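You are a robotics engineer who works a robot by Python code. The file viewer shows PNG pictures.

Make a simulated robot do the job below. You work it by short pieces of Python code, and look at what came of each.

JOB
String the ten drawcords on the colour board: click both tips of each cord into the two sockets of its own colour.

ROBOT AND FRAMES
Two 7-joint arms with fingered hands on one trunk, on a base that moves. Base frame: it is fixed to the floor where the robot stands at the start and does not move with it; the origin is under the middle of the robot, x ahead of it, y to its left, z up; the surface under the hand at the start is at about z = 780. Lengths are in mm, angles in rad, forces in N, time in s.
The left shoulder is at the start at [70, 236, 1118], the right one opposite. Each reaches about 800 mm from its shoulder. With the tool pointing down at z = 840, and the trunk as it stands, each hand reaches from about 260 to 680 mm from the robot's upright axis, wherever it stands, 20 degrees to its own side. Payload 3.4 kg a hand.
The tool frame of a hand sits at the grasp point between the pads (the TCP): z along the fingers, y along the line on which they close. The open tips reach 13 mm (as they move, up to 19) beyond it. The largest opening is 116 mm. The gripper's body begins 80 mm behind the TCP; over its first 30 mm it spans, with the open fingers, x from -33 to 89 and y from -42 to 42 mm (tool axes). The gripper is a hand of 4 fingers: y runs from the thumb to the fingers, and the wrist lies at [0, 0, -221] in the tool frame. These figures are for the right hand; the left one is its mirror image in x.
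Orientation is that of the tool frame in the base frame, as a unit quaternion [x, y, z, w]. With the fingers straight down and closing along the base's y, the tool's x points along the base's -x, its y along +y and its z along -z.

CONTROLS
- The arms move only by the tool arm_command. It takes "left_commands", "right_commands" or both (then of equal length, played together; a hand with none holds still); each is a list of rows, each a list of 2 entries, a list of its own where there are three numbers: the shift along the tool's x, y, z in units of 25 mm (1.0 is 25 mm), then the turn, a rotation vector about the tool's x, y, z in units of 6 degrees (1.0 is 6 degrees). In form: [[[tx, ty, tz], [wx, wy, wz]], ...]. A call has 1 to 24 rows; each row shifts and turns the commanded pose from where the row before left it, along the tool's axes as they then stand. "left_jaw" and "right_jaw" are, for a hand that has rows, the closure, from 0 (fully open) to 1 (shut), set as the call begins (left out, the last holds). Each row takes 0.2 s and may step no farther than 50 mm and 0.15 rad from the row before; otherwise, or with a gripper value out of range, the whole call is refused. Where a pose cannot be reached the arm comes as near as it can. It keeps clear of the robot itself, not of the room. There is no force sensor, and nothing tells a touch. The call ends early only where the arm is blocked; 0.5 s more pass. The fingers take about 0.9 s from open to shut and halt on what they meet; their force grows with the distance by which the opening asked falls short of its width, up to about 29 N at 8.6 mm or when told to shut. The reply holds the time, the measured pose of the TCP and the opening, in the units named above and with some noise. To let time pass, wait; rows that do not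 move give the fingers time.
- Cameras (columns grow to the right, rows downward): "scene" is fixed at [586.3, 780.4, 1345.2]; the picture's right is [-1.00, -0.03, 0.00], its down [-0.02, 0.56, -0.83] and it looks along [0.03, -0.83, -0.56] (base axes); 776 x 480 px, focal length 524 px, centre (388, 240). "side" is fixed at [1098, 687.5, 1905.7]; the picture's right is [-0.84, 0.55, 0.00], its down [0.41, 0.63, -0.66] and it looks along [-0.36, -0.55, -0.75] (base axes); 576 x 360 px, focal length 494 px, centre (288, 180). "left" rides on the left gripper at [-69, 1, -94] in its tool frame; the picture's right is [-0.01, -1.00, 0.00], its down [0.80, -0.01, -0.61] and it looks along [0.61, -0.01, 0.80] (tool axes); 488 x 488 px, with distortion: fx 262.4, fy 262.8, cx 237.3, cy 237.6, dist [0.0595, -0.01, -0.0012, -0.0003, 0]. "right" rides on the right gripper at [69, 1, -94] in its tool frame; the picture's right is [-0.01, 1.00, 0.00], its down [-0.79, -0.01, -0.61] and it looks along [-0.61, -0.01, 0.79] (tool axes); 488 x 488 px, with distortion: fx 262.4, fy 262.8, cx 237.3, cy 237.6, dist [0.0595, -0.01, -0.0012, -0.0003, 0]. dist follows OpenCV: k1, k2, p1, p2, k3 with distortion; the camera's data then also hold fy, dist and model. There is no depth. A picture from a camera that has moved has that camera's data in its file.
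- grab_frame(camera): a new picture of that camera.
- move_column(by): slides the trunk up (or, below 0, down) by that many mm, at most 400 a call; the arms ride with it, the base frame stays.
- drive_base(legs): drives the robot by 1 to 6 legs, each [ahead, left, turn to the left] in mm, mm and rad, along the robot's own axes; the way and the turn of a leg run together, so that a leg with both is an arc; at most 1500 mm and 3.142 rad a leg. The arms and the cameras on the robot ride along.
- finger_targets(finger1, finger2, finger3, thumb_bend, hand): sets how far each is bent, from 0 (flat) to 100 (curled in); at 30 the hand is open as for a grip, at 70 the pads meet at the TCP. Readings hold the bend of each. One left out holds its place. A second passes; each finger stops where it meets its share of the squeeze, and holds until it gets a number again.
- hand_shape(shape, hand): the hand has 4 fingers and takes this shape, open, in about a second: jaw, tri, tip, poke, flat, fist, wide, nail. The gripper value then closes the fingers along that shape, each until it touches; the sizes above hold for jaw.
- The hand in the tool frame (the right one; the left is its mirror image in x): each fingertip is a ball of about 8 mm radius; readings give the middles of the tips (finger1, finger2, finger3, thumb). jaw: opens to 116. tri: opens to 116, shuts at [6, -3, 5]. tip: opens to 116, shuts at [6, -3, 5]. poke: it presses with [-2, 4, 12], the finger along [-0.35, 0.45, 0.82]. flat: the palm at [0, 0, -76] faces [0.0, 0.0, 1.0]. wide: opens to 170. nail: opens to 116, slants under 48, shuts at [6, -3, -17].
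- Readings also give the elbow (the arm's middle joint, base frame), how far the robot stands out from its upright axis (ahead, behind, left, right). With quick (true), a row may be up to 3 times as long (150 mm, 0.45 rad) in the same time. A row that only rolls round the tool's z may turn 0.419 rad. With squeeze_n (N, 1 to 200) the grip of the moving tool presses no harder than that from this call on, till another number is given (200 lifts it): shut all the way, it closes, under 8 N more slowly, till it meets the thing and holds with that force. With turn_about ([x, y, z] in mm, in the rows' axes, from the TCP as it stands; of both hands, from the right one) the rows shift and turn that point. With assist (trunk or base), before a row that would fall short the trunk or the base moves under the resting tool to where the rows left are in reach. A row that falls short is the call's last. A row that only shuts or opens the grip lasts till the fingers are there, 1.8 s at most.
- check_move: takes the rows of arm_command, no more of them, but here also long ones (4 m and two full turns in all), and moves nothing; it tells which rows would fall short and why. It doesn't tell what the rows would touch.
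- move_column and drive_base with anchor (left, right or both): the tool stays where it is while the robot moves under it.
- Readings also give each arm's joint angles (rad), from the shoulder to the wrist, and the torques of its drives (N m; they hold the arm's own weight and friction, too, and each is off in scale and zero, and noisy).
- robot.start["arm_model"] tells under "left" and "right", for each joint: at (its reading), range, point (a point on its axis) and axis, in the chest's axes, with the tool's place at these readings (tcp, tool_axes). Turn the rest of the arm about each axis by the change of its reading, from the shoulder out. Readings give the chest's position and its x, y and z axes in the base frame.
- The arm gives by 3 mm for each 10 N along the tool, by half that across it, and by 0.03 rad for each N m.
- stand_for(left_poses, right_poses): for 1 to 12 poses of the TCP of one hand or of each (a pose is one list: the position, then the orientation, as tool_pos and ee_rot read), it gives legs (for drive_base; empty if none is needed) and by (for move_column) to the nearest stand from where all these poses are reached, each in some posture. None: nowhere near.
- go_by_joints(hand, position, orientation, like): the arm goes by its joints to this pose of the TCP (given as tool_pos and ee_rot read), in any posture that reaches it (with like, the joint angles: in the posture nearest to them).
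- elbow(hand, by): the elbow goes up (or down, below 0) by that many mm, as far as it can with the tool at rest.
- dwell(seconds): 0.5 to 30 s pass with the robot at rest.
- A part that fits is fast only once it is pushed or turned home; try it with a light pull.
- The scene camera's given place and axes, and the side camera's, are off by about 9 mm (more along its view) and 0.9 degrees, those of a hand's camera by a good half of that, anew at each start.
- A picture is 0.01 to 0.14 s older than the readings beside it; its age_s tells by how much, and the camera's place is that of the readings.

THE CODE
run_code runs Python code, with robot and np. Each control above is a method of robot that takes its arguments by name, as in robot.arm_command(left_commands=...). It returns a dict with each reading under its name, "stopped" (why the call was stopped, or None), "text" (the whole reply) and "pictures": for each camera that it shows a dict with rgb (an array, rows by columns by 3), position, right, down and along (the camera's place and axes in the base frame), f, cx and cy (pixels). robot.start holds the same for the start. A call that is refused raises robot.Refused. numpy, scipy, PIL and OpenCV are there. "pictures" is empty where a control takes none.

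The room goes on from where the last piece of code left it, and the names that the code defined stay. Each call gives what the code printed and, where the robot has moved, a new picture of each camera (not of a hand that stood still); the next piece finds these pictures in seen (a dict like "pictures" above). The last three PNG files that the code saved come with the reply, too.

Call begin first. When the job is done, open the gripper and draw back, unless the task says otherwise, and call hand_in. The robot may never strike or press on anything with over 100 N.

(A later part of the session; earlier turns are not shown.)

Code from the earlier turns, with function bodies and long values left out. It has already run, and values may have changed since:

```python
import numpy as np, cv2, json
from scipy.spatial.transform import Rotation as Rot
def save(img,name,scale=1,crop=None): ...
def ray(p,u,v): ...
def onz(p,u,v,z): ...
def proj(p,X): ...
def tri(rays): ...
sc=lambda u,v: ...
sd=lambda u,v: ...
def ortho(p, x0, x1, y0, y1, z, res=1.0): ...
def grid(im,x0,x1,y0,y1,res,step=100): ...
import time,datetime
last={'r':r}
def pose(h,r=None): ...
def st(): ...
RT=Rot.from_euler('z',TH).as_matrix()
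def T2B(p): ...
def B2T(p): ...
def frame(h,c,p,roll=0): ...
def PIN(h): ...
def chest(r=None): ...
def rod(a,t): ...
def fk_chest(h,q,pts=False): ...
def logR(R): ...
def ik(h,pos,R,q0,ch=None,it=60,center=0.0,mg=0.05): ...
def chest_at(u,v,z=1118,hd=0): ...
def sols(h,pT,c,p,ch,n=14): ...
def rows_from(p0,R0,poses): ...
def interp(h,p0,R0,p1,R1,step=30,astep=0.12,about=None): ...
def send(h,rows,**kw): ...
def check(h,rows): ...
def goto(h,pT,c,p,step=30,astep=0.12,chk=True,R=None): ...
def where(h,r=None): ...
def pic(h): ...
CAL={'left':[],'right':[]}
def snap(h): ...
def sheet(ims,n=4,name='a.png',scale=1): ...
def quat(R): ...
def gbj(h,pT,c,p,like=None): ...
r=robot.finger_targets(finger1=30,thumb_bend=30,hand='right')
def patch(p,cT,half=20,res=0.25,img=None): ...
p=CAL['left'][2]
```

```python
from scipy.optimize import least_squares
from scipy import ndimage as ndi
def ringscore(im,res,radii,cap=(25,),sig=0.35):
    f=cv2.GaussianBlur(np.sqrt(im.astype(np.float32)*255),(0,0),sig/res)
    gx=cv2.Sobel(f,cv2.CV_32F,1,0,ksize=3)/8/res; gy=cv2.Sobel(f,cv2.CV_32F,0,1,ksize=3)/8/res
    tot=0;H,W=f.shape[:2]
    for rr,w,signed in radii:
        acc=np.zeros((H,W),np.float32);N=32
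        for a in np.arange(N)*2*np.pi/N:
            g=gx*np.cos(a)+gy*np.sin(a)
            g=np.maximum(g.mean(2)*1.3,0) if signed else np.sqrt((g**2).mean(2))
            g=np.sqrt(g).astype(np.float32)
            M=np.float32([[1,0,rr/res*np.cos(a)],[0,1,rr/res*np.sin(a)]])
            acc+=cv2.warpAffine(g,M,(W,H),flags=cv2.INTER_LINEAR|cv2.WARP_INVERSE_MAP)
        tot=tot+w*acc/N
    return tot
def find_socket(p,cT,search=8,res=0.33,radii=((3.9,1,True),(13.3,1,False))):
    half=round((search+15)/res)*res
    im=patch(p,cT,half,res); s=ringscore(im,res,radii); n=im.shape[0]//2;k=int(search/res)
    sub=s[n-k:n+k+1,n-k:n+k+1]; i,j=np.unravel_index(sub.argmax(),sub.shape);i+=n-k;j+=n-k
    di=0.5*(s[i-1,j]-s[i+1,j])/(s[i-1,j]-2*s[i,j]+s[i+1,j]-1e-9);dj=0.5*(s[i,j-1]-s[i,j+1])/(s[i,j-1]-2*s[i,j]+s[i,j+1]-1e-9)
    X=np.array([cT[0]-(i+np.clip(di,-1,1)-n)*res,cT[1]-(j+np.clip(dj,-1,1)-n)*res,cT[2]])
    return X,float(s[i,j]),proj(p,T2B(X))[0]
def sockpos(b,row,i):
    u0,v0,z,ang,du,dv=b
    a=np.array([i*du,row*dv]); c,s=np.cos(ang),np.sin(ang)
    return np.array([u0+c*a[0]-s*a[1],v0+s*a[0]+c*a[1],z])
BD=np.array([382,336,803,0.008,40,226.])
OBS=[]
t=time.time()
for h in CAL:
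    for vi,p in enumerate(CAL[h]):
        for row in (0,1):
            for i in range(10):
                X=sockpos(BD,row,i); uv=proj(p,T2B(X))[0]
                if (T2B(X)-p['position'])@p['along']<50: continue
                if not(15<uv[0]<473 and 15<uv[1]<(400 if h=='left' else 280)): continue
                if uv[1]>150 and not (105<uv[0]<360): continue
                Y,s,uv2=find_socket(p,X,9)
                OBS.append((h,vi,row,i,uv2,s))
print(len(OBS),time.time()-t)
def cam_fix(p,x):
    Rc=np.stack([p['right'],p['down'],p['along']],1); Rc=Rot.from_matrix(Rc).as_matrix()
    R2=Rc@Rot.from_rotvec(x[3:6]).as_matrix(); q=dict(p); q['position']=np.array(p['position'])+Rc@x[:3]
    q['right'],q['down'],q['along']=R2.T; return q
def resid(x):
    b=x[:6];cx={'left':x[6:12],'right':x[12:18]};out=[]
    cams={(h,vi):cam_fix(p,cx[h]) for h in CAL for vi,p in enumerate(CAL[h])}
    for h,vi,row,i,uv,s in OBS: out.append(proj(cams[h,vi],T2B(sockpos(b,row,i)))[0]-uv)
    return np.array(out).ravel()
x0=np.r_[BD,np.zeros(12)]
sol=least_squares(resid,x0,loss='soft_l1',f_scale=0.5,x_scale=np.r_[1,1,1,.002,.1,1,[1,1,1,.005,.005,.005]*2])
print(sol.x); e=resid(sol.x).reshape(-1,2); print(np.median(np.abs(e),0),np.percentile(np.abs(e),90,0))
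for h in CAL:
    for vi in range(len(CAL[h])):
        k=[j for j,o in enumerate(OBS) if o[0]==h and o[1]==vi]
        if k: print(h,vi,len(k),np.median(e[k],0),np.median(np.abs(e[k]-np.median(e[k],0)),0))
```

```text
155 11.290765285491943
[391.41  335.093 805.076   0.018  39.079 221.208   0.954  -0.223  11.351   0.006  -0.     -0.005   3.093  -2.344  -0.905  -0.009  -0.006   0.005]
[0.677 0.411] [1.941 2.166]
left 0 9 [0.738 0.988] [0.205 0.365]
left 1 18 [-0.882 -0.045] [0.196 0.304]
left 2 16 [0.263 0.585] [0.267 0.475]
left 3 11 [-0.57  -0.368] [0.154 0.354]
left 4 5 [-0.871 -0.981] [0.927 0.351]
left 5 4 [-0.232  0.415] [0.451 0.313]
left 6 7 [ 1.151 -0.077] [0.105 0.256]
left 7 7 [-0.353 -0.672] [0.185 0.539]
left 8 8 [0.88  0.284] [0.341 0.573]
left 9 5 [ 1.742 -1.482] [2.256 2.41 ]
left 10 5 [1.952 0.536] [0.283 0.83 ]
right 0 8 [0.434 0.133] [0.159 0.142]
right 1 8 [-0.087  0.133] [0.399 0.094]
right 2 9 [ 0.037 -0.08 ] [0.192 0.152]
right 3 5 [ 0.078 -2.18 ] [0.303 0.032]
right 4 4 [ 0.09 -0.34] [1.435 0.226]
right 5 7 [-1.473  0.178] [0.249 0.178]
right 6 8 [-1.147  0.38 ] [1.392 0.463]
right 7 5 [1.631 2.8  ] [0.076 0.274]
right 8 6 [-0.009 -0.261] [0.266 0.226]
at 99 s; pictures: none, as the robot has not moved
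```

```python
X1=sol.x.copy()
def redetect(x,search=4):
    global OBS
    OBS=[]
    cx={'left':x[6:12],'right':x[12:18]}
    for h in CAL:
        for vi,p0 in enumerate(CAL[h]):
            p=cam_fix(p0,cx[h])
            for row in (0,1):
                for i in range(10):
                    X=sockpos(x[:6],row,i); uv=proj(p,T2B(X))[0]
                    if (T2B(X)-p['position'])@p['along']<50: continue
                    if not(15<uv[0]<473 and 15<uv[1]<(400 if h=='left' else 275)): continue
                    if uv[1]>150 and not (115<uv[0]<350): continue
                    Y,s,uv2=find_socket(p,X,search)
                    OBS.append((h,vi,row,i,uv2,s))
redetect(X1)
print(np.percentile([o[5] for o in OBS],[5,25,50,95]))
VI=[(h,vi) for h in CAL for vi in range(len(CAL[h]))]
def nomcam(h):
    ps=[];Rs=[]
    for p in CAL[h]:
        t,R=p['tool']; ps.append(R.T@(p['position']-t)); Rs.append(R.T@np.stack([p['right'],p['down'],p['along']],1))
    return np.mean(ps,0),Rot.from_matrix(Rs).mean().as_matrix()
NOM={h:nomcam(h) for h in CAL}
def from_tool(h,p):
    t,R=p['tool'];q=dict(p);q['position']=t+R@NOM[h][0];q['right'],q['down'],q['along']=(R@NOM[h][1]).T;return q
def run_ba(src,sp=0.7,sr=0.002):
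    base={k:(CAL[k[0]][k[1]] if src=='cam' else from_tool(k[0],CAL[k[0]][k[1]])) for k in VI}
    grp={k:[o for o in OBS if (o[0],o[1])==k] for k in VI}
    def res(x):
        b=x[:6];cx={'left':x[6:12],'right':x[12:18]};out=[]
        for n,k in enumerate(VI):
            if not grp[k]: continue
            c=cam_fix(base[k],cx[k[0]]+x[18+6*n:24+6*n]*np.r_[[sp]*3,[sr]*3])
            out.append(((proj(c,np.array([T2B(sockpos(b,o[2],o[3])) for o in grp[k]]))-np.array([o[4] for o in grp[k]]))/0.25).ravel())
        return np.r_[np.concatenate(out),x[18:]]
    s=least_squares(res,np.r_[X1,np.zeros(6*len(VI))],loss='soft_l1',f_scale=1.5,x_scale=np.r_[1,1,1,.002,.1,1,[1,1,1,.005,.005,.005]*2,np.ones(6*len(VI))],max_nfev=25)
    e=s.fun[:-6*len(VI)]*0.25; d=s.x[18:].reshape(-1,6)
    print(src,s.cost,s.x[:18],'\n',np.median(np.abs(e)),np.percentile(np.abs(e),90),d.std(0))
    return s
s1=run_ba('cam'); s2=run_ba('tool')
print(s1.x[18:].reshape(-1,6))
```

```text
[ 7.3    9.731 11.367 13.964]
cam 997.0277589862895 [391.578 335.138 805.624   0.018  39.103 221.24    0.934  -0.402  12.186   0.003   0.     -0.005   3.153  -2.447  -0.991  -0.008  -0.006   0.005] 
 0.5807513824882875 1.9776069323803596 [0.025 0.043 0.137 0.112 0.024 0.004]
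tool 902.5040904926577 [391.589 335.231 805.642   0.018  39.106 221.016   1.2    -0.834  12.361   0.003  -0.002  -0.005   3.07   -2.41   -1.032  -0.008  -0.005   0.005] 
 0.5723202705764265 1.646299932325593 [0.06  0.085 0.221 0.187 0.08  0.014]
[[ 0.021  0.009  0.006 -0.01   0.021  0.008]
 [-0.054 -0.073 -0.019  0.07  -0.054 -0.   ]
 [-0.004 -0.026 -0.003  0.022 -0.002  0.007]
 [-0.049 -0.077 -0.015  0.057 -0.034 -0.011]
 [-0.02  -0.024 -0.     0.014 -0.012  0.001]
 [ 0.004 -0.01  -0.004  0.005  0.002 -0.001]
 [ 0.017 -0.018  0.001  0.012  0.012  0.001]
 [-0.004 -0.032  0.003  0.021 -0.003 -0.003]
 [ 0.043 -0.013 -0.003  0.01   0.025  0.002]
 [ 0.03   0.144  0.622 -0.492  0.062  0.002]
 [ 0.004 -0.004 -0.004  0.004  0.004  0.   ]
 [ 0.019 -0.     0.002  0.001  0.018  0.005]
 [-0.003 -0.01  -0.014  0.014 -0.004  0.   ]
 [ 0.005 -0.027 -0.024  0.028 -0.002  0.004]
 [ 0.018 -0.033 -0.01   0.021  0.015  0.   ]
 [ 0.    -0.006  0.003  0.003  0.     0.001]
 [-0.032  0.004  0.01  -0.005 -0.025 -0.003]
 [-0.016 -0.003 -0.02   0.01  -0.013 -0.002]
 [ 0.027  0.029  0.018 -0.022  0.019  0.001]
 [ 0.023 -0.026 -0.024  0.017  0.016 -0.001]]
at 99 s; pictures: none, as the robot has not moved
```

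```python
def gn(f,x0,steps,it=12,robust=None,c=1.5,damp=1e-6):
    x=np.array(x0,float);steps=np.array(steps,float)
    for k in range(it):
        e=f(x);J=np.stack([(f(x+np.eye(len(x))[i]*steps[i]*0.01)-e)/0.01 for i in range(len(x))],1)
        w=np.ones(len(e))
        if robust is not None:
            cc=c*max(1,6/(1+2*k)); w[:robust]=1/(1+(e[:robust]/cc)**2)
        H=J.T@(J*w[:,None])+damp*np.eye(len(x))
        x=x-steps*np.linalg.solve(H,J.T@(w*e))
    return x,f(x),np.sqrt(np.diag(np.linalg.inv(H)))*steps
def run_ba(src,sp=0.7,sr=0.002):
    base={k:(CAL[k[0]][k[1]] if src=='cam' else from_tool(k[0],CAL[k[0]][k[1]])) for k in VI}
    grp={k:[o for o in OBS if (o[0],o[1])==k] for k in VI}
    def res(x):
        b=x[:6];cx={'left':x[6:12],'right':x[12:18]};out=[]
        for n,k in enumerate(VI):
            if not grp[k]: continue
            c=cam_fix(base[k],cx[k[0]]+x[18+6*n:24+6*n]*np.r_[[sp]*3,[sr]*3])
            out.append(((proj(c,np.array([T2B(sockpos(b,o[2],o[3])) for o in grp[k]]))-np.array([o[4] for o in grp[k]]))/0.25).ravel())
        return np.r_[np.concatenate(out),x[18:]]
    x,e,sd=gn(res,np.r_[X1,np.zeros(6*len(VI))],np.r_[1,1,1,.002,.1,1,[1,1,1,.005,.005,.005]*2,np.ones(6*len(VI))],it=8,robust=2*len(OBS))
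    e=e[:2*len(OBS)]*0.25; d=x[18:].reshape(-1,6)
    print(src,x[:18],'\n sd',sd[:18],'\n',np.median(np.abs(e)),np.percentile(np.abs(e),90),d.std(0))
    return x
x1=run_ba('cam'); x2=run_ba('tool')
print(x1[18:].reshape(-1,6))
```

```text
cam [391.563 334.851 803.93    0.018  39.149 220.915   2.054  -1.815  13.066   0.001  -0.003  -0.005   2.943  -1.307   0.068  -0.004  -0.004   0.004] 
 sd [0.482 0.463 1.026 0.002 0.073 0.404 0.414 0.414 1.004 0.001 0.001 0.002 0.477 0.524 1.036 0.002 0.001 0.002] 
 0.07981838638013983 0.38569392546917236 [0.655 0.66  0.579 0.471 0.538 0.31 ]
tool [392.646 334.92  804.774   0.019  38.974 219.887   2.338  -2.336  13.188   0.001  -0.003  -0.006   2.749  -1.766   0.303  -0.005  -0.003   0.004] 
 sd [0.482 0.463 1.027 0.002 0.073 0.404 0.413 0.414 1.004 0.001 0.001 0.002 0.476 0.525 1.036 0.002 0.001 0.002] 
 0.08222464928917361 0.4045114991675205 [0.516 0.417 0.647 0.567 0.378 0.425]
[[ 0.616  0.231 -0.125 -0.037  0.645 -0.187]
 [-0.365  0.198 -0.379  1.069 -0.985  0.388]
 [ 0.095  0.516  0.62   0.062  0.187 -0.482]
 [-0.429 -0.617 -0.62   0.273 -1.044 -0.751]
 [-1.287 -0.527  0.391  0.258 -0.563 -0.048]
 [-0.708  0.688 -0.469 -0.305 -0.106 -0.281]
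 [ 0.717 -0.509 -0.911  0.249  0.556  0.143]
 [-0.325 -0.061  0.355 -0.175 -0.259  0.534]
 [ 0.448  0.709  0.579 -0.237  0.294  0.083]
 [ 0.89  -0.767  0.687 -1.146  1.009  0.35 ]
 [ 0.347  0.139 -0.129 -0.012  0.265  0.251]
 [ 0.277  0.154  0.316 -0.277  0.283  0.113]
 [-0.309  0.16   0.204 -0.023 -0.081  0.195]
 [-0.024 -0.248  0.445 -0.186  0.338 -0.06 ]
 [ 0.383 -1.797 -0.295  0.85  -0.484  0.234]
 [ 0.518 -0.005  0.335  0.     0.278  0.303]
 [-1.148 -0.159  0.705  0.229 -0.546 -0.244]
 [-1.01   1.1   -1.529  0.184 -0.389 -0.208]
 [ 0.97   1.088  0.244 -0.814  0.652 -0.212]
 [ 0.342 -0.292 -0.425  0.036 -0.051 -0.12 ]]
at 99 s; pictures: none, as the robot has not moved
```

```python
def avgcam(h,p):
    q=from_tool(h,p); o=dict(p); o['position']=(q['position']+np.array(p['position']))/2
    Rm=Rot.from_matrix([np.stack([a['right'],a['down'],a['along']],1) for a in (p,q)]).mean().as_matrix()
    o['right'],o['down'],o['along']=Rm.T; return o
base={k:avgcam(k[0],CAL[k[0]][k[1]]) for k in VI}
grp={k:[o for o in OBS if (o[0],o[1])==k] for k in VI}
for usef in (1,0):
    def res(x):
        b=np.r_[x[:4],39,220];cx={'left':x[6:12],'right':x[12:18]};out=[]
        for n,k in enumerate(VI):
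            c=cam_fix(base[k],cx[k[0]]+x[18+6*n:24+6*n]*np.r_[[0.4]*3,[0.001]*3])
            s=1+usef*x[4 if k[0]=='left' else 5]; c['f']*=s;c['fy']*=s
            out.append(((proj(c,np.array([T2B(sockpos(b,o[2],o[3])) for o in grp[k]]))-np.array([o[4] for o in grp[k]]))/0.15).ravel())
        return np.r_[np.concatenate(out),x[18:]]
    x,e,sd=gn(res,np.r_[x2[:4],0,0,x2[6:18],np.zeros(6*len(VI))],np.r_[1,1,1,.002,.01,.01,[1,1,1,.005,.005,.005]*2,np.ones(6*len(VI))],it=8,robust=2*len(OBS))
    print(x[:18],'\n',sd[:18],np.median(np.abs(e[:2*len(OBS)]))*.15,x[18:].reshape(-1,6).std(0))
BD=np.r_[x[:4],39,220]; CX={'left':x[6:12],'right':x[12:18]}
print(repr(BD),{k:v.tolist() for k,v in CX.items()})
CAMT={}
for h in CX:
    Rc=NOM[h][1]; CAMT[h]=(NOM[h][0]+Rc@CX[h][:3],Rc@Rot.from_rotvec(CX[h][3:]).as_matrix()); print(h,CAMT[h])
def toolcam(h,rgb=None):
    p=dict(CAL[h][0]); p['position']=CAMT[h][0]; p['right'],p['down'],p['along']=CAMT[h][1].T
    if rgb is not None:p['rgb']=rgb
    return p
def shot(h,read=True):
    if read: st()
    p=pic(h); p['tool']=pose(h); c=cam_fix(avgcam(h,p),CX[h])
    Rc=np.stack([c['right'],c['down'],c['along']],1); R=Rc@CAMT[h][1].T; c['tool']=(c['position']-R@CAMT[h][0],R); c['h']=h
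    c['tips']=np.array(last['r'][h+'_fingertips']); return c
ims=[]
for h in CX:
    c=shot(h); im=cv2.resize(c['rgb'],None,fx=2,fy=2,interpolation=cv2.INTER_CUBIC); tc=toolcam(h)
    for f in c['tips']:
        d=f-tc['position']; d/=np.linalg.norm(d); a=np.cross(d,[0,0,1]);a/=np.linalg.norm(a);b=np.cross(d,a)
        for t in np.arange(0,6.28,0.2):
            uv=proj(tc,f+8*(a*np.cos(t)+b*np.sin(t)))[0]; cv2.circle(im,tuple(int(v) for v in uv*2+0.5),1,(255,0,0),-1)
    ims.append(im[250:750])
save(np.vstack(ims),'a.png')
```

```text
[392.447 335.175 804.21    0.018  -0.005   0.004   2.164  -2.02   14.672   0.002  -0.003  -0.005   2.593  -1.82   -0.105  -0.005  -0.003   0.004] 
 [0.202 0.237 0.561 0.001 0.001 0.003 0.231 0.229 0.693 0.001 0.001 0.001 0.272 0.292 0.94  0.001 0.001 0.001] 0.06181167417085476 [0.699 0.734 0.768 0.556 0.621 0.506]
[392.481 335.156 804.556   0.018   0.      0.      2.094  -2.239  13.281   0.002  -0.003  -0.005   2.572  -1.803   0.36   -0.005  -0.003   0.004] 
 [ 0.202  0.237  0.551  0.001 10.    10.     0.232  0.22   0.557  0.001  0.001  0.001  0.268  0.29   0.576  0.001  0.001  0.001] 0.0678290190998041 [0.661 0.785 0.848 0.667 0.637 0.526]
array([392.481, 335.156, 804.556,   0.018,  39.   , 220.   ]) {'left': [2.0936237752696862, -2.2386562131409153, 13.281299620354288, 0.0015497764540910487, -0.0029167618066361723, -0.005474011073172566], 'right': [2.572438810713726, -1.8026762268969703, 0.3600679950288069, -0.004508303467675675, -0.0027013016348241044, 0.004219846288674901]}
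left (array([-61.815,  -0.42 , -81.581]), array([[-0.012,  0.795,  0.606],
       [-1.   , -0.012, -0.003],
       [ 0.005, -0.606,  0.796]]))
right (array([ 71.257,   4.019, -93.316]), array([[-0.014, -0.792, -0.61 ],
       [ 1.   , -0.011, -0.008],
       [-0.   , -0.61 ,  0.792]]))
at 100 s; pictures: scene, side, a.png
```

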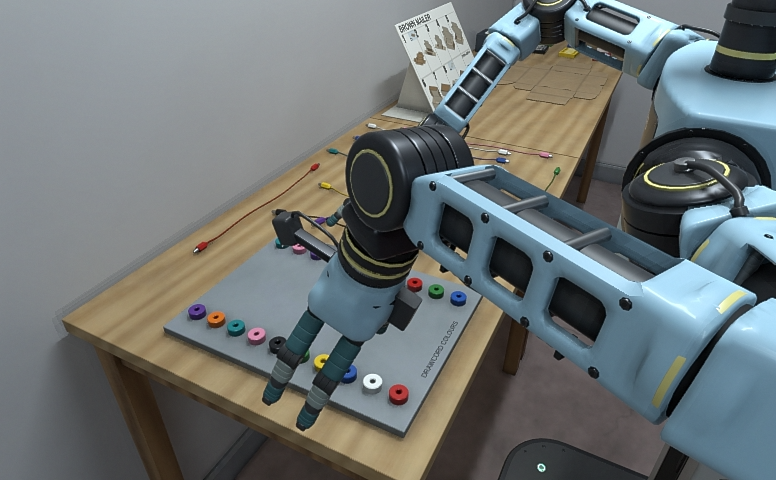

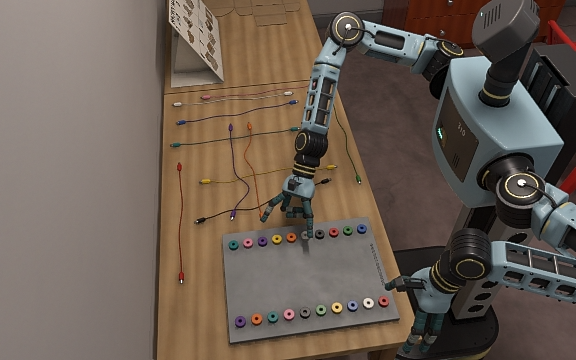

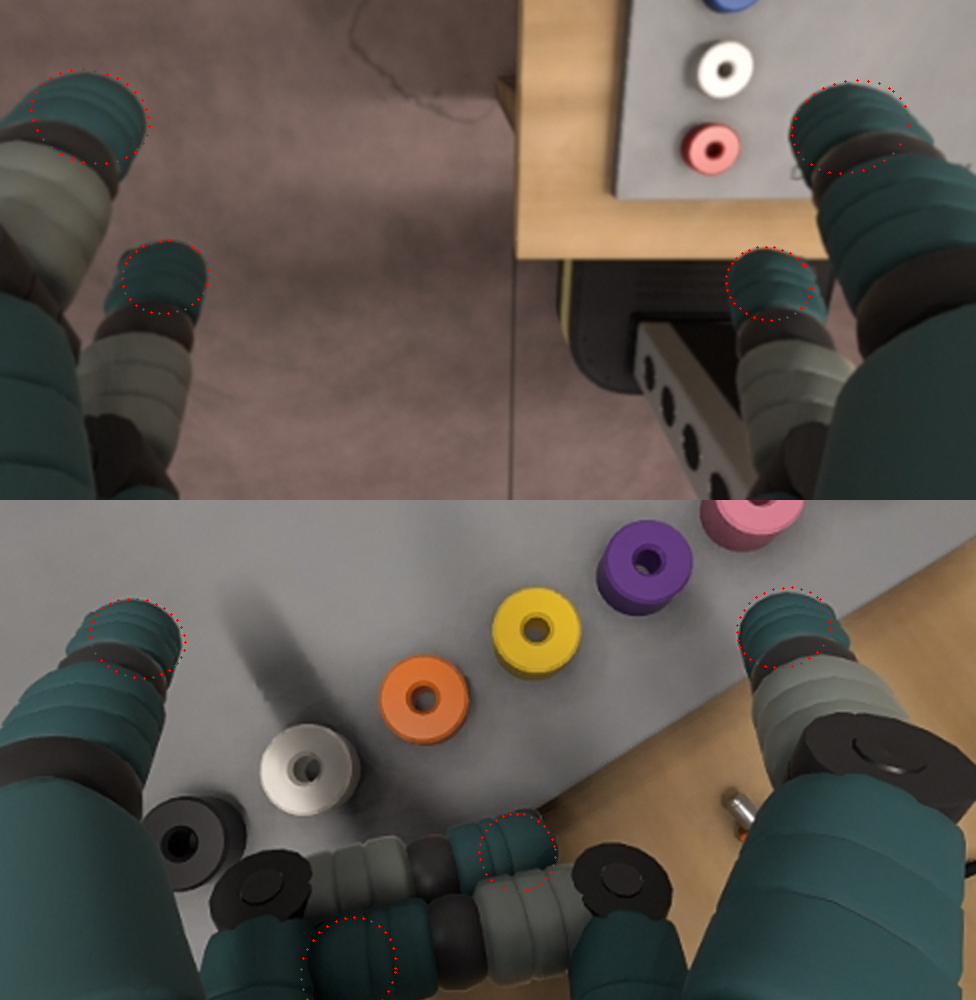

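```python
V=[]
for a in [((620,260,870),30,38),((660,235,830),10,30),((700,200,850),0,15)]:
    print(goto('right',*a),where('right')); V.append(shot('right'))
save(V[0]['rgb'],'a.png',3,(100,60,380,290));save(V[1]['rgb'],'b.png',4,(120,80,360,280));save(V[2]['rgb'],'c.png',3,(40,20,380,290))
```

```text
True (array([620.4, 259.4, 869.7]), np.float64(30.3), np.float64(38.0))
True (array([659.2, 237.5, 829.9]), np.float64(10.2), np.float64(29.9))
True (array([700.1, 199.7, 849.9]), np.float64(0.0), np.float64(14.9))
at 105 s; pictures: scene, right, side, a.png, b.png, c.png
```

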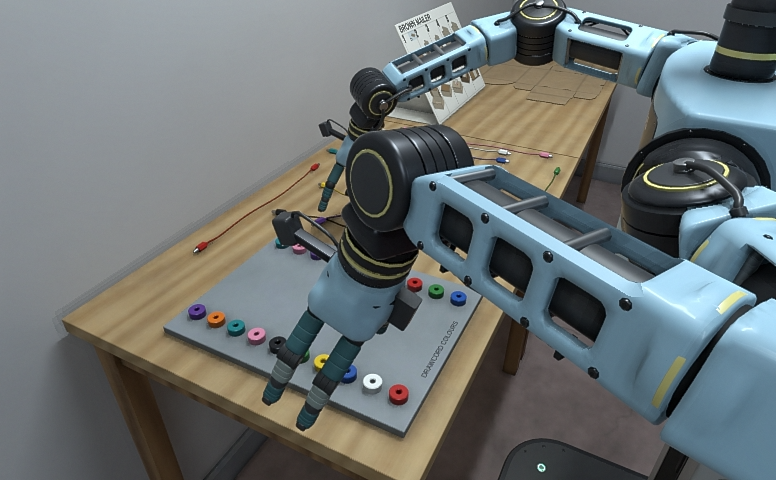

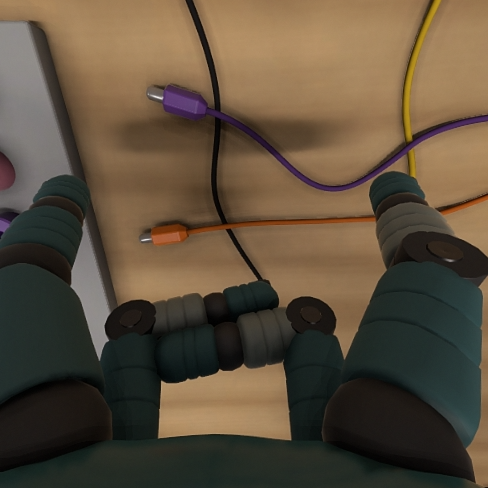

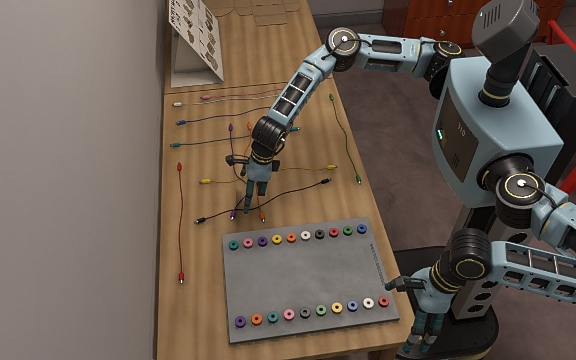

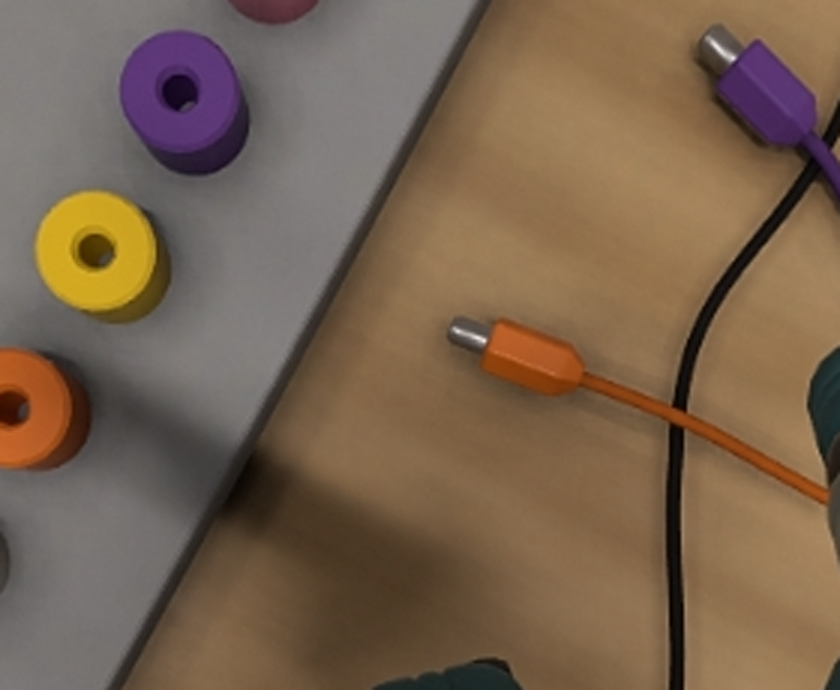

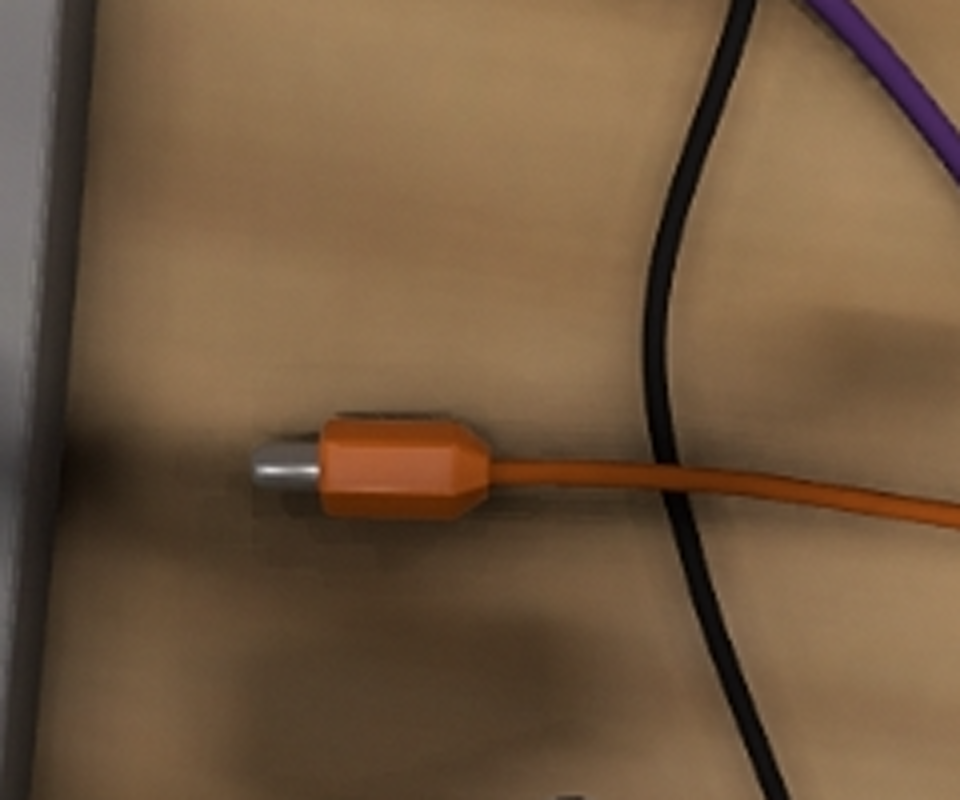

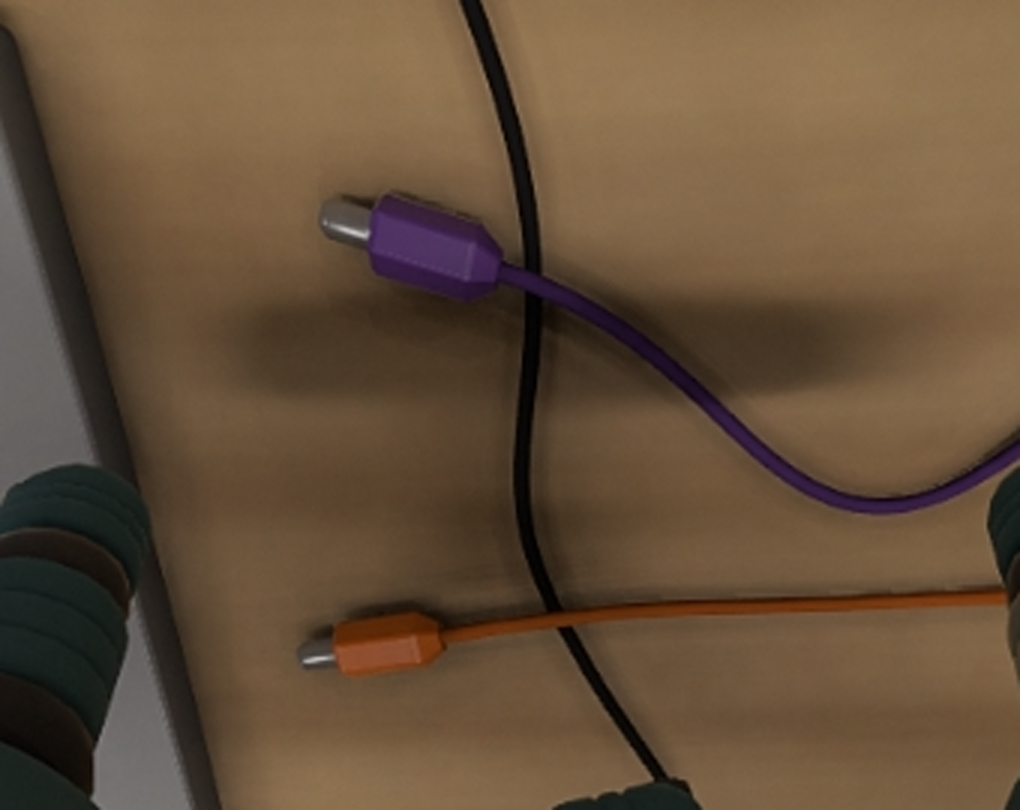

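```python
def px(crop,s): return lambda u,v:(crop[0]+(u+0.5)/s-0.5,crop[1]+(v+0.5)/s-0.5)
f0=px((100,60),3);f1=px((120,80),4);f2=px((40,20),3)
for nm,a,b,c in [('pin',(447,329),(252,464),(299,657)),('tail',(583,378),(490,472),(442,638)),('front',(487,340),(322,468),(335,651)),('cross',(679,417),(672,478),(558,617))]:
    X,e=tri([ray(V[0],*f0(*a)),ray(V[1],*f1(*b)),ray(V[2],*f2(*c))]); print(nm,B2T(X),np.round(e,2))
X,e=tri([ray(V[0],*f0(706,38)),ray(V[2],*f2(320,214))]); print('purple pin',B2T(X),e)
X,e=tri([ray(V[0],*f0(808,138)),ray(V[2],*f2(501,268))]); print('purple tail',B2T(X),e)
for nm,uv in [('a',(390,419)),('b',(390,518)),('pa',(290,441)),('pb',(290,487)),('sh',(455,470)),('fr',(322,468)),('c1',(600,462)),('c2',(600,487))]: print(nm,B2T(onz(V[1],*f1(*uv),786)))
```

```text
pin [654.808 266.266 785.713] [0.77 0.78 0.11]
tail [659.758 231.828 787.902] [0.8  0.64 0.16]
front [656.562 256.398 787.608] [0.73 0.09 0.73]
cross [663.43  205.588 784.241] [0.21 0.35 0.5 ]
purple pin [744.574 246.326 785.502] [0.951876809256611, 0.9518768092566824]
purple tail [735.625 213.117 785.318] [0.6207563119033038, 0.6207563119031418]
a [664.993 247.967 786.   ]
b [650.975 245.814 786.   ]
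pa [659.506 261.799 786.   ]
pb [652.986 260.897 786.   ]
sh [659.383 237.524 786.   ]
fr [656.466 256.68  786.   ]
c1 [663.93  216.938 786.   ]
c2 [660.412 216.286 786.   ]
at 105 s; pictures: none, as the robot has not moved
```

```python
def path_cp(h,way,step=30,astep=7.0):
    # way: list of (pT,c,p) starting with the present one; c unwrapped
    out=[]
    for (x0,c0,p0),(x1,c1,p1) in zip(way[:-1],way[1:]):
        x0=np.array(x0,float);x1=np.array(x1,float)
        ang=np.hypot(c1-c0,p1-p0)
        n=max(1,int(np.ceil(max(np.linalg.norm(x1-x0)/step,ang/astep))))
        for i in range(1,n+1):
            f=i/n;R=frame(h,c0+(c1-c0)*f,p0+(p1-p0)*f); out.append((T2B(x0+(x1-x0)*f)-R@PIN(h),R))
    return out
def mv(h,way,step=30,astep=7.0,chk=True,dry=False,cur=None):
    # way: list of (pT,c,p); the first c is taken as the nearest to the present c unless a 4th entry gives the turn's sign
    p0,R0=cur or pose(h); x,c,p=where(h); W=[(x,c,p)]
    for w in way:
        cp_=W[-1][1]; d=(w[1]-cp_+180)%360-180
        if len(w)>3 and w[3]*d<0 and abs(d)>1: d+=360*np.sign(w[3])
        W.append((w[0],cp_+d,w[2]))
    ps=path_cp(h,W,step,astep)
    if chk or dry:
        k=int(np.ceil(len(ps)/23)); sub=ps[k-1::k]
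        if len(ps)%k: sub=sub+[ps[-1]]
        t=check(h,rows_from(p0,R0,sub))
        if not t.startswith('every row is in reach'): print('CHECK:',t.split('\n'+h+' fingertips')[0][:600]); return False
        if dry: return True
    return send(h,rows_from(p0,R0,ps))
def fingers(h,**kw):
    r=robot.finger_targets(hand=h,**kw); last['r']=r; return r
def ftips(h): r=last['r']; return r[h+'_bend'],r[h+'_fingertips'],r[h+'_gripper_width']
fingers('right',finger1=58,thumb_bend=58);fingers('right',finger1=61,thumb_bend=61); print(ftips('right'))
d=np.array([654.8-659.8,266.3-231.8,0]);d/=np.linalg.norm(d); ang=np.degrees(np.arctan2(d[1],d[0])); G=np.array([654.8,266.3,786])-d*21.5
print(G,ang)
print(mv('right',[((G[0],G[1],880),300,-20),((G[0],G[1],815),ang+180,-45)]),where('right'),last['r']['right_joint angles'])
c=shot('right')
```

```text
([61.0, 100.0, 87.0, 61.0], [[18.7, 20.8, 5.3], [-18.8, -19.2, -45.2], [-18.8, 11.8, -20.7], [19.0, -21.2, 5.0]], 27.5)
[657.884 245.022 786.   ] 98.24632081446853
True (array([657.9, 247.5, 816.2]), np.float64(278.1), np.float64(-44.9)) [1.388, 0.337, -1.695, 0.803, -0.752, 1.154, 0.058]
at 112 s; pictures: scene, right, side
```

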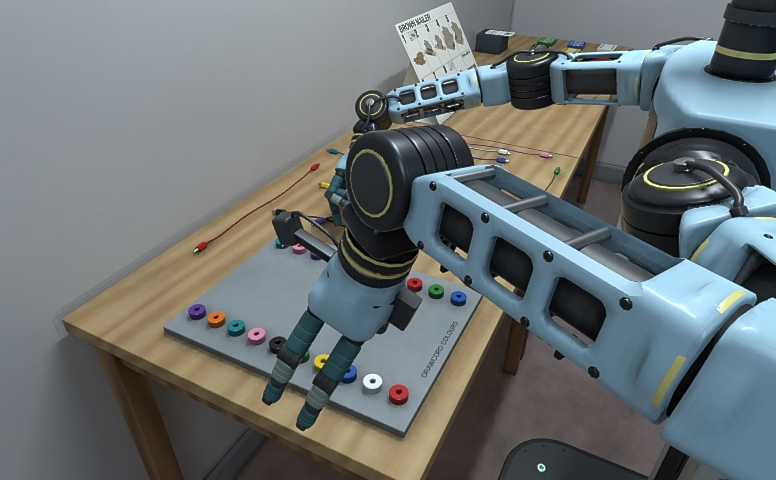

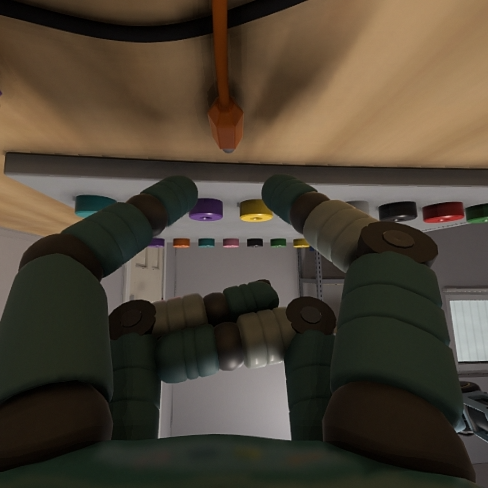

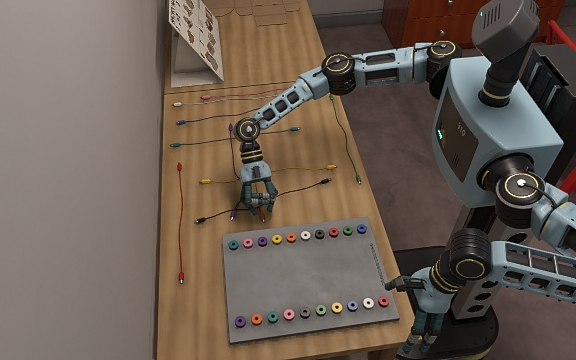

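```python
def pinch_of(c): p,R=c['tool']; return B2T(p+R@PIN(c['h']))
def rel(h,dT,step=10,rot=None,about=None,**kw):
    p0,R0=pose(h); a=PIN(h) if about is None else np.array(about,float)
    R1=R0 if rot is None else Rot.from_rotvec(T2B(rot)).as_matrix()@R0
    p1=p0+R0@a+T2B(dT)-R1@a
    return send(h,rows_from(p0,R0,interp(h,p0,R0,p1,R1,step,0.08,about=a)),**kw)
x=pinch_of(c); print(x)
rel('right',np.r_[G[:2],795]-x); c=shot('right'); x=pinch_of(c); print(x)
rel('right',np.r_[G[:2],789.3]-x,step=3); c1=shot('right'); print(pinch_of(c1),ftips('right'))
fingers('right',finger1=75,thumb_bend=75); print(ftips('right')); c2=shot('right'); print(pinch_of(c2),ftips('right'))
rel('right',[0,0,25],step=6); c3=shot('right'); print(pinch_of(c3),ftips('right'))
def crops(cs,box=(150,110,310,260),s=3,name='a.png',n=None):
    ims=[cv2.resize(np.ascontiguousarray((c['rgb'] if isinstance(c,dict) else c)[box[1]:box[3],box[0]:box[2]]),None,fx=s,fy=s,interpolation=cv2.INTER_CUBIC) for c in cs]
    sheet(ims,n or len(ims),name)
crops([c1,c2,c3])
```

```text
[658.143 246.807 817.009]
[656.543 243.465 793.938]
[658.301 245.657 790.653] ([62.0, 100.0, 87.0, 60.0], [[19.4, 20.1, 4.1], [-18.8, -19.2, -45.2], [-18.8, 11.8, -20.7], [17.6, -20.7, 3.5]], 26.5)
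([65.0, 100.0, 87.0, 77.0], [[19.0, 15.3, 5.1], [-18.8, -19.2, -45.2], [-18.8, 11.8, -20.7], [19.6, 1.1, 0.1]], 0.0)
[659.292 246.439 791.956] ([65.0, 100.0, 87.0, 77.0], [[19.0, 15.3, 5.1], [-18.8, -19.2, -45.2], [-18.8, 11.8, -20.7], [19.6, 1.1, 0.1]], 0.1)
[659.844 244.898 813.492] ([69.0, 100.0, 87.0, 79.0], [[18.7, 10.0, 3.7], [-18.8, -19.2, -45.2], [-18.8, 11.8, -20.7], [18.8, 1.3, -1.0]], 0.0)
at 119 s; pictures: scene, right, side, a.png
```

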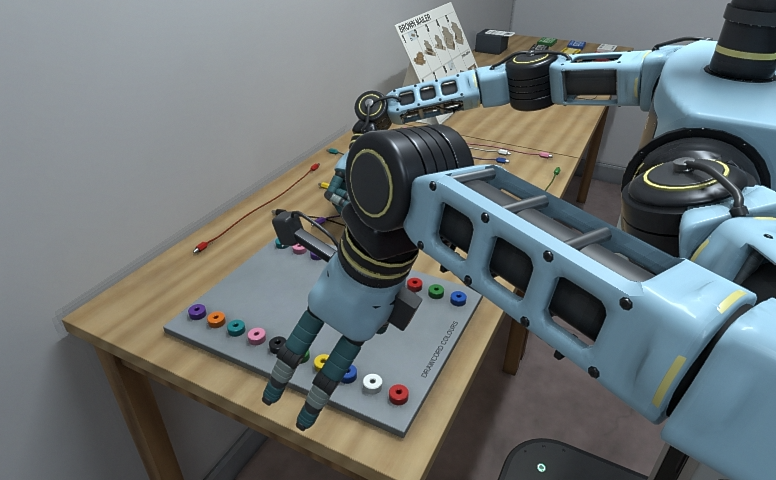

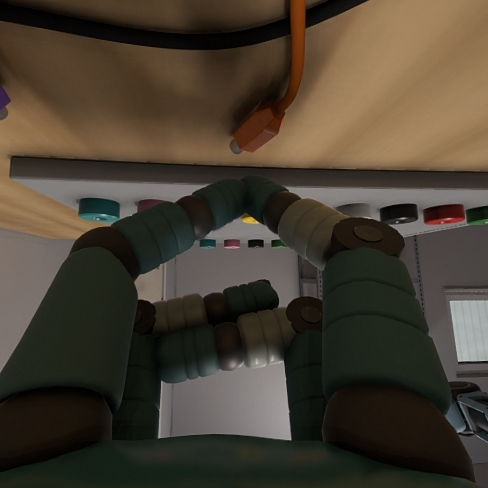

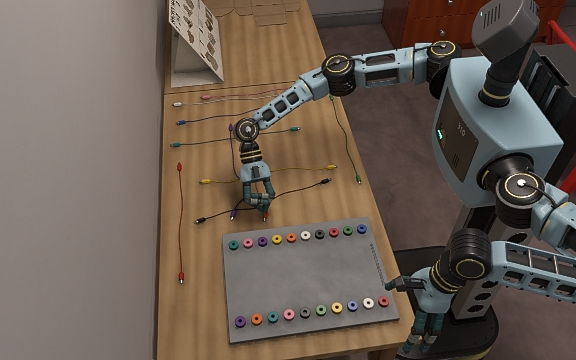

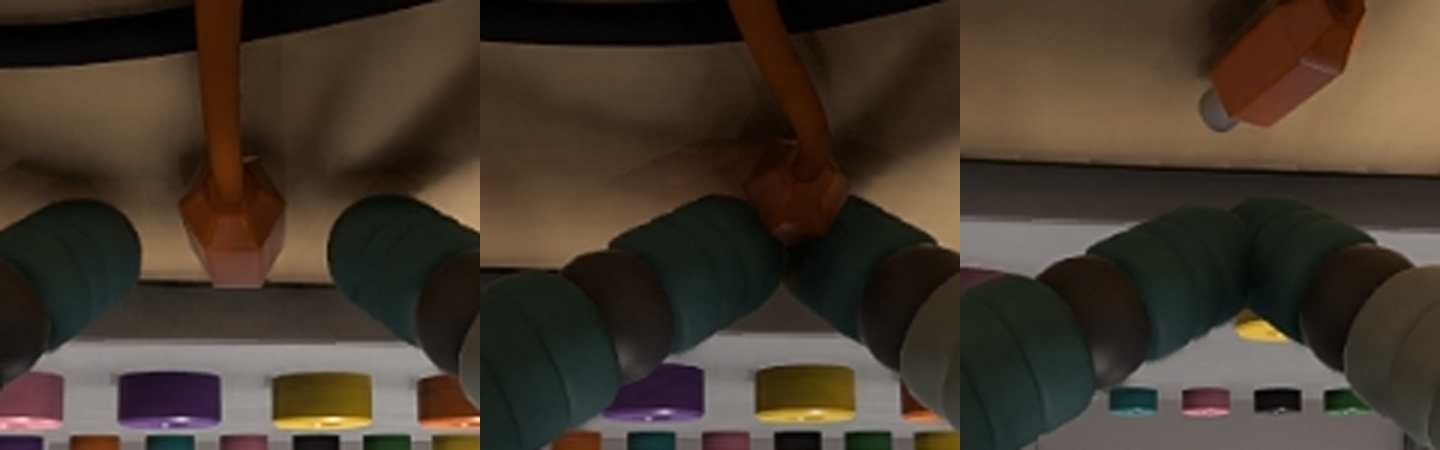

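```python
fingers('right',finger1=58,thumb_bend=58);fingers('right',finger1=61,thumb_bend=61)
def probe(h,xy,c,p,z0=795,z1=785,dz=1.0):
    mv(h,[((xy[0],xy[1],830),c,p)]); mv(h,[((xy[0],xy[1],z0),c,p)],step=10)
    f0=np.array(last['r'][h+'_fingertips'])[[0,3]]
    for k in range(int((z0-z1)/dz)):
        rel(h,[0,0,-dz]); cc=shot(h); f=cc['tips'][[0,3]]; t,R=cc['tool']
        print('  ',p,pinch_of(cc).round(1),'tipz',(t+f@R.T)[:,2].round(1),(f-f0).round(1).tolist(),last['r'][h+'_joint torques'][:4])
        if np.abs(f-f0).max()>2.5: break
    rel(h,[0,0,35])
probe('right',(540,235),280,-45)
probe('right',(540,235),280,0)
```

```text
-45 [540.7 234.8 793.6] tipz [793.4 793.2] [[0.0, 0.0, 0.0], [0.0, 0.0, 0.0]] [12.18, 0.17, 6.18, 0.54]
   -45 [540.7 234.3 791.7] tipz [791.5 791.3] [[0.0, 0.0, 0.0], [0.0, 0.0, 0.0]] [12.34, 0.18, 5.8, 0.47]
   -45 [540.7 234.3 791.7] tipz [791.6 791.3] [[0.0, 0.0, 0.0], [0.0, 0.0, 0.0]] [12.2, 0.75, 5.88, 0.53]
   -45 [541.1 234.7 791.4] tipz [791.2 791. ] [[0.0, 0.0, 0.0], [0.9, 0.1, -1.0]] [12.23, 0.2, 5.77, 0.75]
   -45 [541.2 234.9 791.5] tipz [791.1 790.3] [[-0.5, 1.2, 0.8], [2.6, 0.6, -1.5]] [10.55, 0.54, 4.33, 0.2]
   0 [543.2 236.1 793.6] tipz [793.5 792.8] [[0.0, 0.0, 0.0], [0.0, 0.0, 0.0]] [12.91, 0.1, 5.42, -1.61]
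   0 [542.2 236.1 793.1] tipz [793.1 792.3] [[0.0, 0.0, 0.0], [0.0, 0.0, 0.0]] [12.99, 0.35, 5.18, -1.25]
   0 [542.4 234.6 791.7] tipz [791.7 790.9] [[0.0, 0.0, 0.0], [0.0, 0.0, 0.0]] [12.97, 0.16, 5.24, -1.4]
   0 [542.7 235.1 790. ] tipz [789.9 789.2] [[0.0, 0.0, 0.0], [0.0, 0.0, 0.0]] [13.01, 0.69, 5.5, -1.61]
   0 [542.4 235.4 790.1] tipz [790.  789.2] [[0.0, 0.0, 0.0], [0.0, 0.0, 0.0]] [12.6, -0.16, 5.17, -1.82]
   0 [541.3 236.  789.6] tipz [788.7 788.8] [[0.2, -0.1, 0.8], [0.0, 0.0, 0.0]] [11.49, -0.34, 4.87, -1.63]
   0 [541.1 236.2 789.7] tipz [789.6 788.9] [[0.2, -0.7, 0.1], [0.0, 0.0, 0.0]] [10.83, -0.33, 4.64, -1.48]
   0 [540.4 236.3 791.5] tipz [790.9 789.1] [[0.9, -0.8, 0.5], [-2.0, -0.9, 1.6]] [9.68, -0.97, 3.74, -1.23]
   0 [541.  236.4 790.9] tipz [788.8 788.8] [[0.8, -1.2, 2.0], [-2.7, -5.5, 1.2]] [9.26, -0.4, 2.79, -1.9]
at 146 s; pictures: scene, right, side
```

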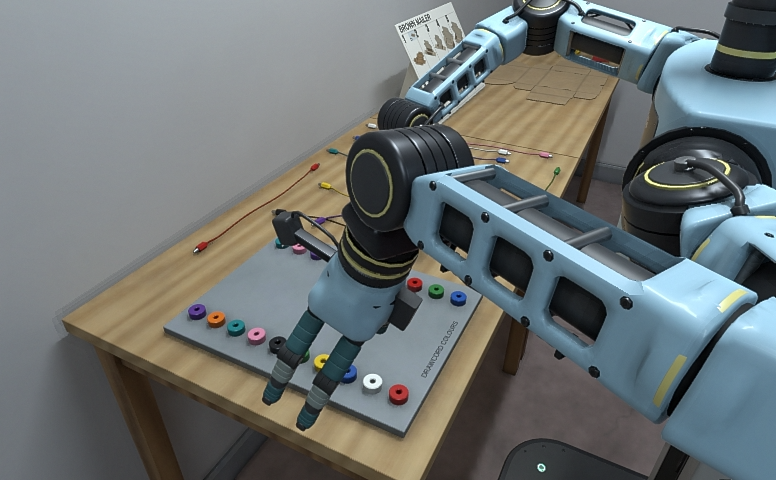

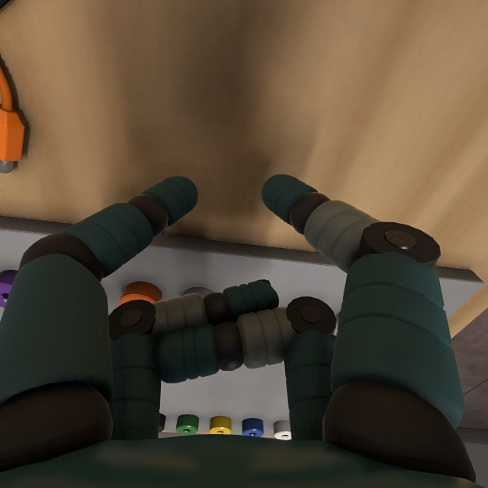

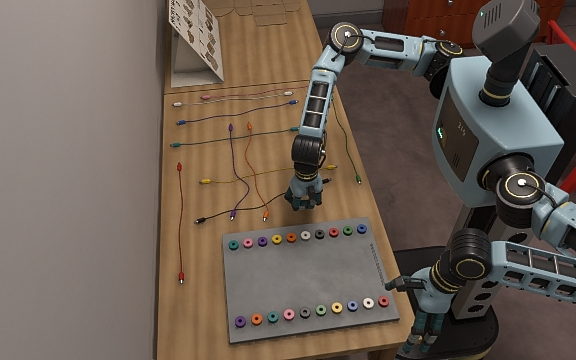

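```python
def cmask(rgb,col):
    hsv=cv2.cvtColor(cv2.GaussianBlur(rgb,(0,0),0.6),cv2.COLOR_RGB2HSV).astype(float);H=hsv[...,0];Sa=hsv[...,1]/255;Vv=hsv[...,2]/255
    m={'red':((H<5)|(H>172))&(Sa>0.58),'orange':(H>=5)&(H<15.5)&(Sa>0.68),'yellow':(H>18.5)&(H<32)&(Sa>0.66),'green':(H>42)&(H<78)&(Sa>0.3),
       'teal':(H>76)&(H<100)&(Sa>0.4),'blue':(H>101)&(H<122)&(Sa>0.4),'purple':(H>123)&(H<155)&(Sa>0.3),'pink':((H>158)|(H<4))&(Sa>0.22)&(Sa<0.65)&(Vv>0.25),
       'white':(Sa<0.27)&(Vv>0.38),'black':(Vv<0.22)&(Sa<0.45)}[col]
    return m.astype(np.float32)
def tip_pts(F,d,rb=6.5,n=12,roll=0):
    # F: middle of the body's front face; d: unit vector toward the pin's end
    a=np.cross(d,[0.01,0.013,1.]) if abs(d[2])<0.9 else np.cross(d,[1.,0,0]);a/=np.linalg.norm(a);b=np.cross(d,a)
    t=np.arange(n)*2*np.pi/n+roll;ring=np.outer(np.cos(t),a)+np.outer(np.sin(t),b)
    body=np.vstack([F+ring*rb,F-19*d+ring*rb,F-25*d+ring*rb*0.45]);pin=np.vstack([F+ring*3.2,F+7.5*d+ring*3.2,F+9.3*d+ring*2.3,F+10*d+ring*1.0])
    return body,pin
def hull(uv): return cv2.convexHull(uv.astype(np.float32))[:,0]
def draw_tip(c,F,d,box,s=4,im=None,col=(0,255,0)):
    if im is None: im=cv2.resize(np.ascontiguousarray(c['rgb'][box[1]:box[3],box[0]:box[2]]),None,fx=s,fy=s,interpolation=cv2.INTER_CUBIC)
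    for X in tip_pts(F,d):
        hh=(hull(proj(c,X))-box[:2]+0.5)*s-0.5; cv2.polylines(im,[np.round(hh*16).astype(np.int32)],True,col,1,cv2.LINE_AA,4)
    return im
def boxat(uv,hw,hh=None,size=488):
    hh=hh or hw;x=int(np.clip(uv[0]-hw,0,size-2*hw));y=int(np.clip(uv[1]-hh,0,size-2*hh));return np.array([x,y,x+2*hw,y+2*hh])
from scipy.optimize import minimize
def polysum(M,uv,box,s):
    im=np.zeros(M.shape,np.uint8);hh=(hull(uv)-box[:2]+0.5)*s-0.5
    cv2.fillConvexPoly(im,np.round(hh*16).astype(np.int32),255,cv2.LINE_AA,4); im=im.astype(np.float32)/255
    return float((im*M).sum()),float(im.sum())
def find_tip(c,col,xy,ang,z=786.7,search=35,arange=70):
    # xy: rough middle of the body (table frame); returns front face F (table frame), angle, score, picture
    res=0.5;half=search+20;m=cmask(c['rgb'],col);pm=patch(c,[xy[0],xy[1],z],half,res,img=m)
    n=pm.shape[0]//2;best=None;g=np.arange(-40,41)*res;U,Vv=np.meshgrid(-g,-g,indexing='ij')
    for a in np.arange(ang-arange,ang+arange+1,7):
        ca,sa=np.cos(np.radians(a)),np.sin(np.radians(a));s_=U*ca+Vv*sa;t_=-U*sa+Vv*ca
        k=np.where((np.abs(s_)<11)&(np.abs(t_)<6.5),1.0,np.where((np.abs(s_)<15)&(np.abs(t_)<11)&~((s_<0)&(np.abs(t_)<4)),-0.7,0)).astype(np.float32)
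        sc_=cv2.filter2D(pm,-1,k);kk=int(search/res);sub=sc_[n-kk:n+kk+1,n-kk:n+kk+1];i,j=np.unravel_index(sub.argmax(),sub.shape)
        if best is None or sub[i,j]>best[0]: best=(sub[i,j],xy[0]-(i-kk)*res,xy[1]-(j-kk)*res,a)
    _,u,v,a=best;dd=lambda a:np.array([np.cos(np.radians(a)),np.sin(np.radians(a)),0])
    F=np.array([u,v,z])+11*dd(a);box=boxat(proj(c,T2B([u,v,z]))[0],45);s=3
    M=cv2.resize(m[box[1]:box[3],box[0]:box[2]],None,fx=s,fy=s,interpolation=cv2.INTER_LINEAR)-0.5
    def f(x): return -polysum(M,proj(c,tip_pts(T2B([x[0],x[1],z]),T2B(dd(x[2]*4)))[0]),box,s)[0]
    x=np.array([F[0],F[1],a/4])
    for k in range(2): x=minimize(f,x,method='Nelder-Mead',options=dict(initial_simplex=x+np.vstack([np.zeros(3),np.eye(3)*1.5]),xatol=0.05,fatol=0.5)).x
    F=np.array([x[0],x[1],z]);a=x[2]*4;sm,ar=polysum(M,proj(c,tip_pts(T2B(F),T2B(dd(a)))[0]),box,s)
    return F,a%360,sm/ar+0.5,draw_tip(c,T2B(F),T2B(dd(a)),box)
def dvec(a): return np.array([np.cos(np.radians(a)),np.sin(np.radians(a)),0])
print(mv('right',[((650,235,850),280,10)]))
c=shot('right'); F,a,s,im=find_tip(c,'orange',(650,240),80); print(F,a,s); save(im,'a.png')
```

```text
True
[652.045 250.571 786.7  ] 68.52650991610068 0.9552178039451773
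at 148 s; pictures: scene, right, side, a.png
```

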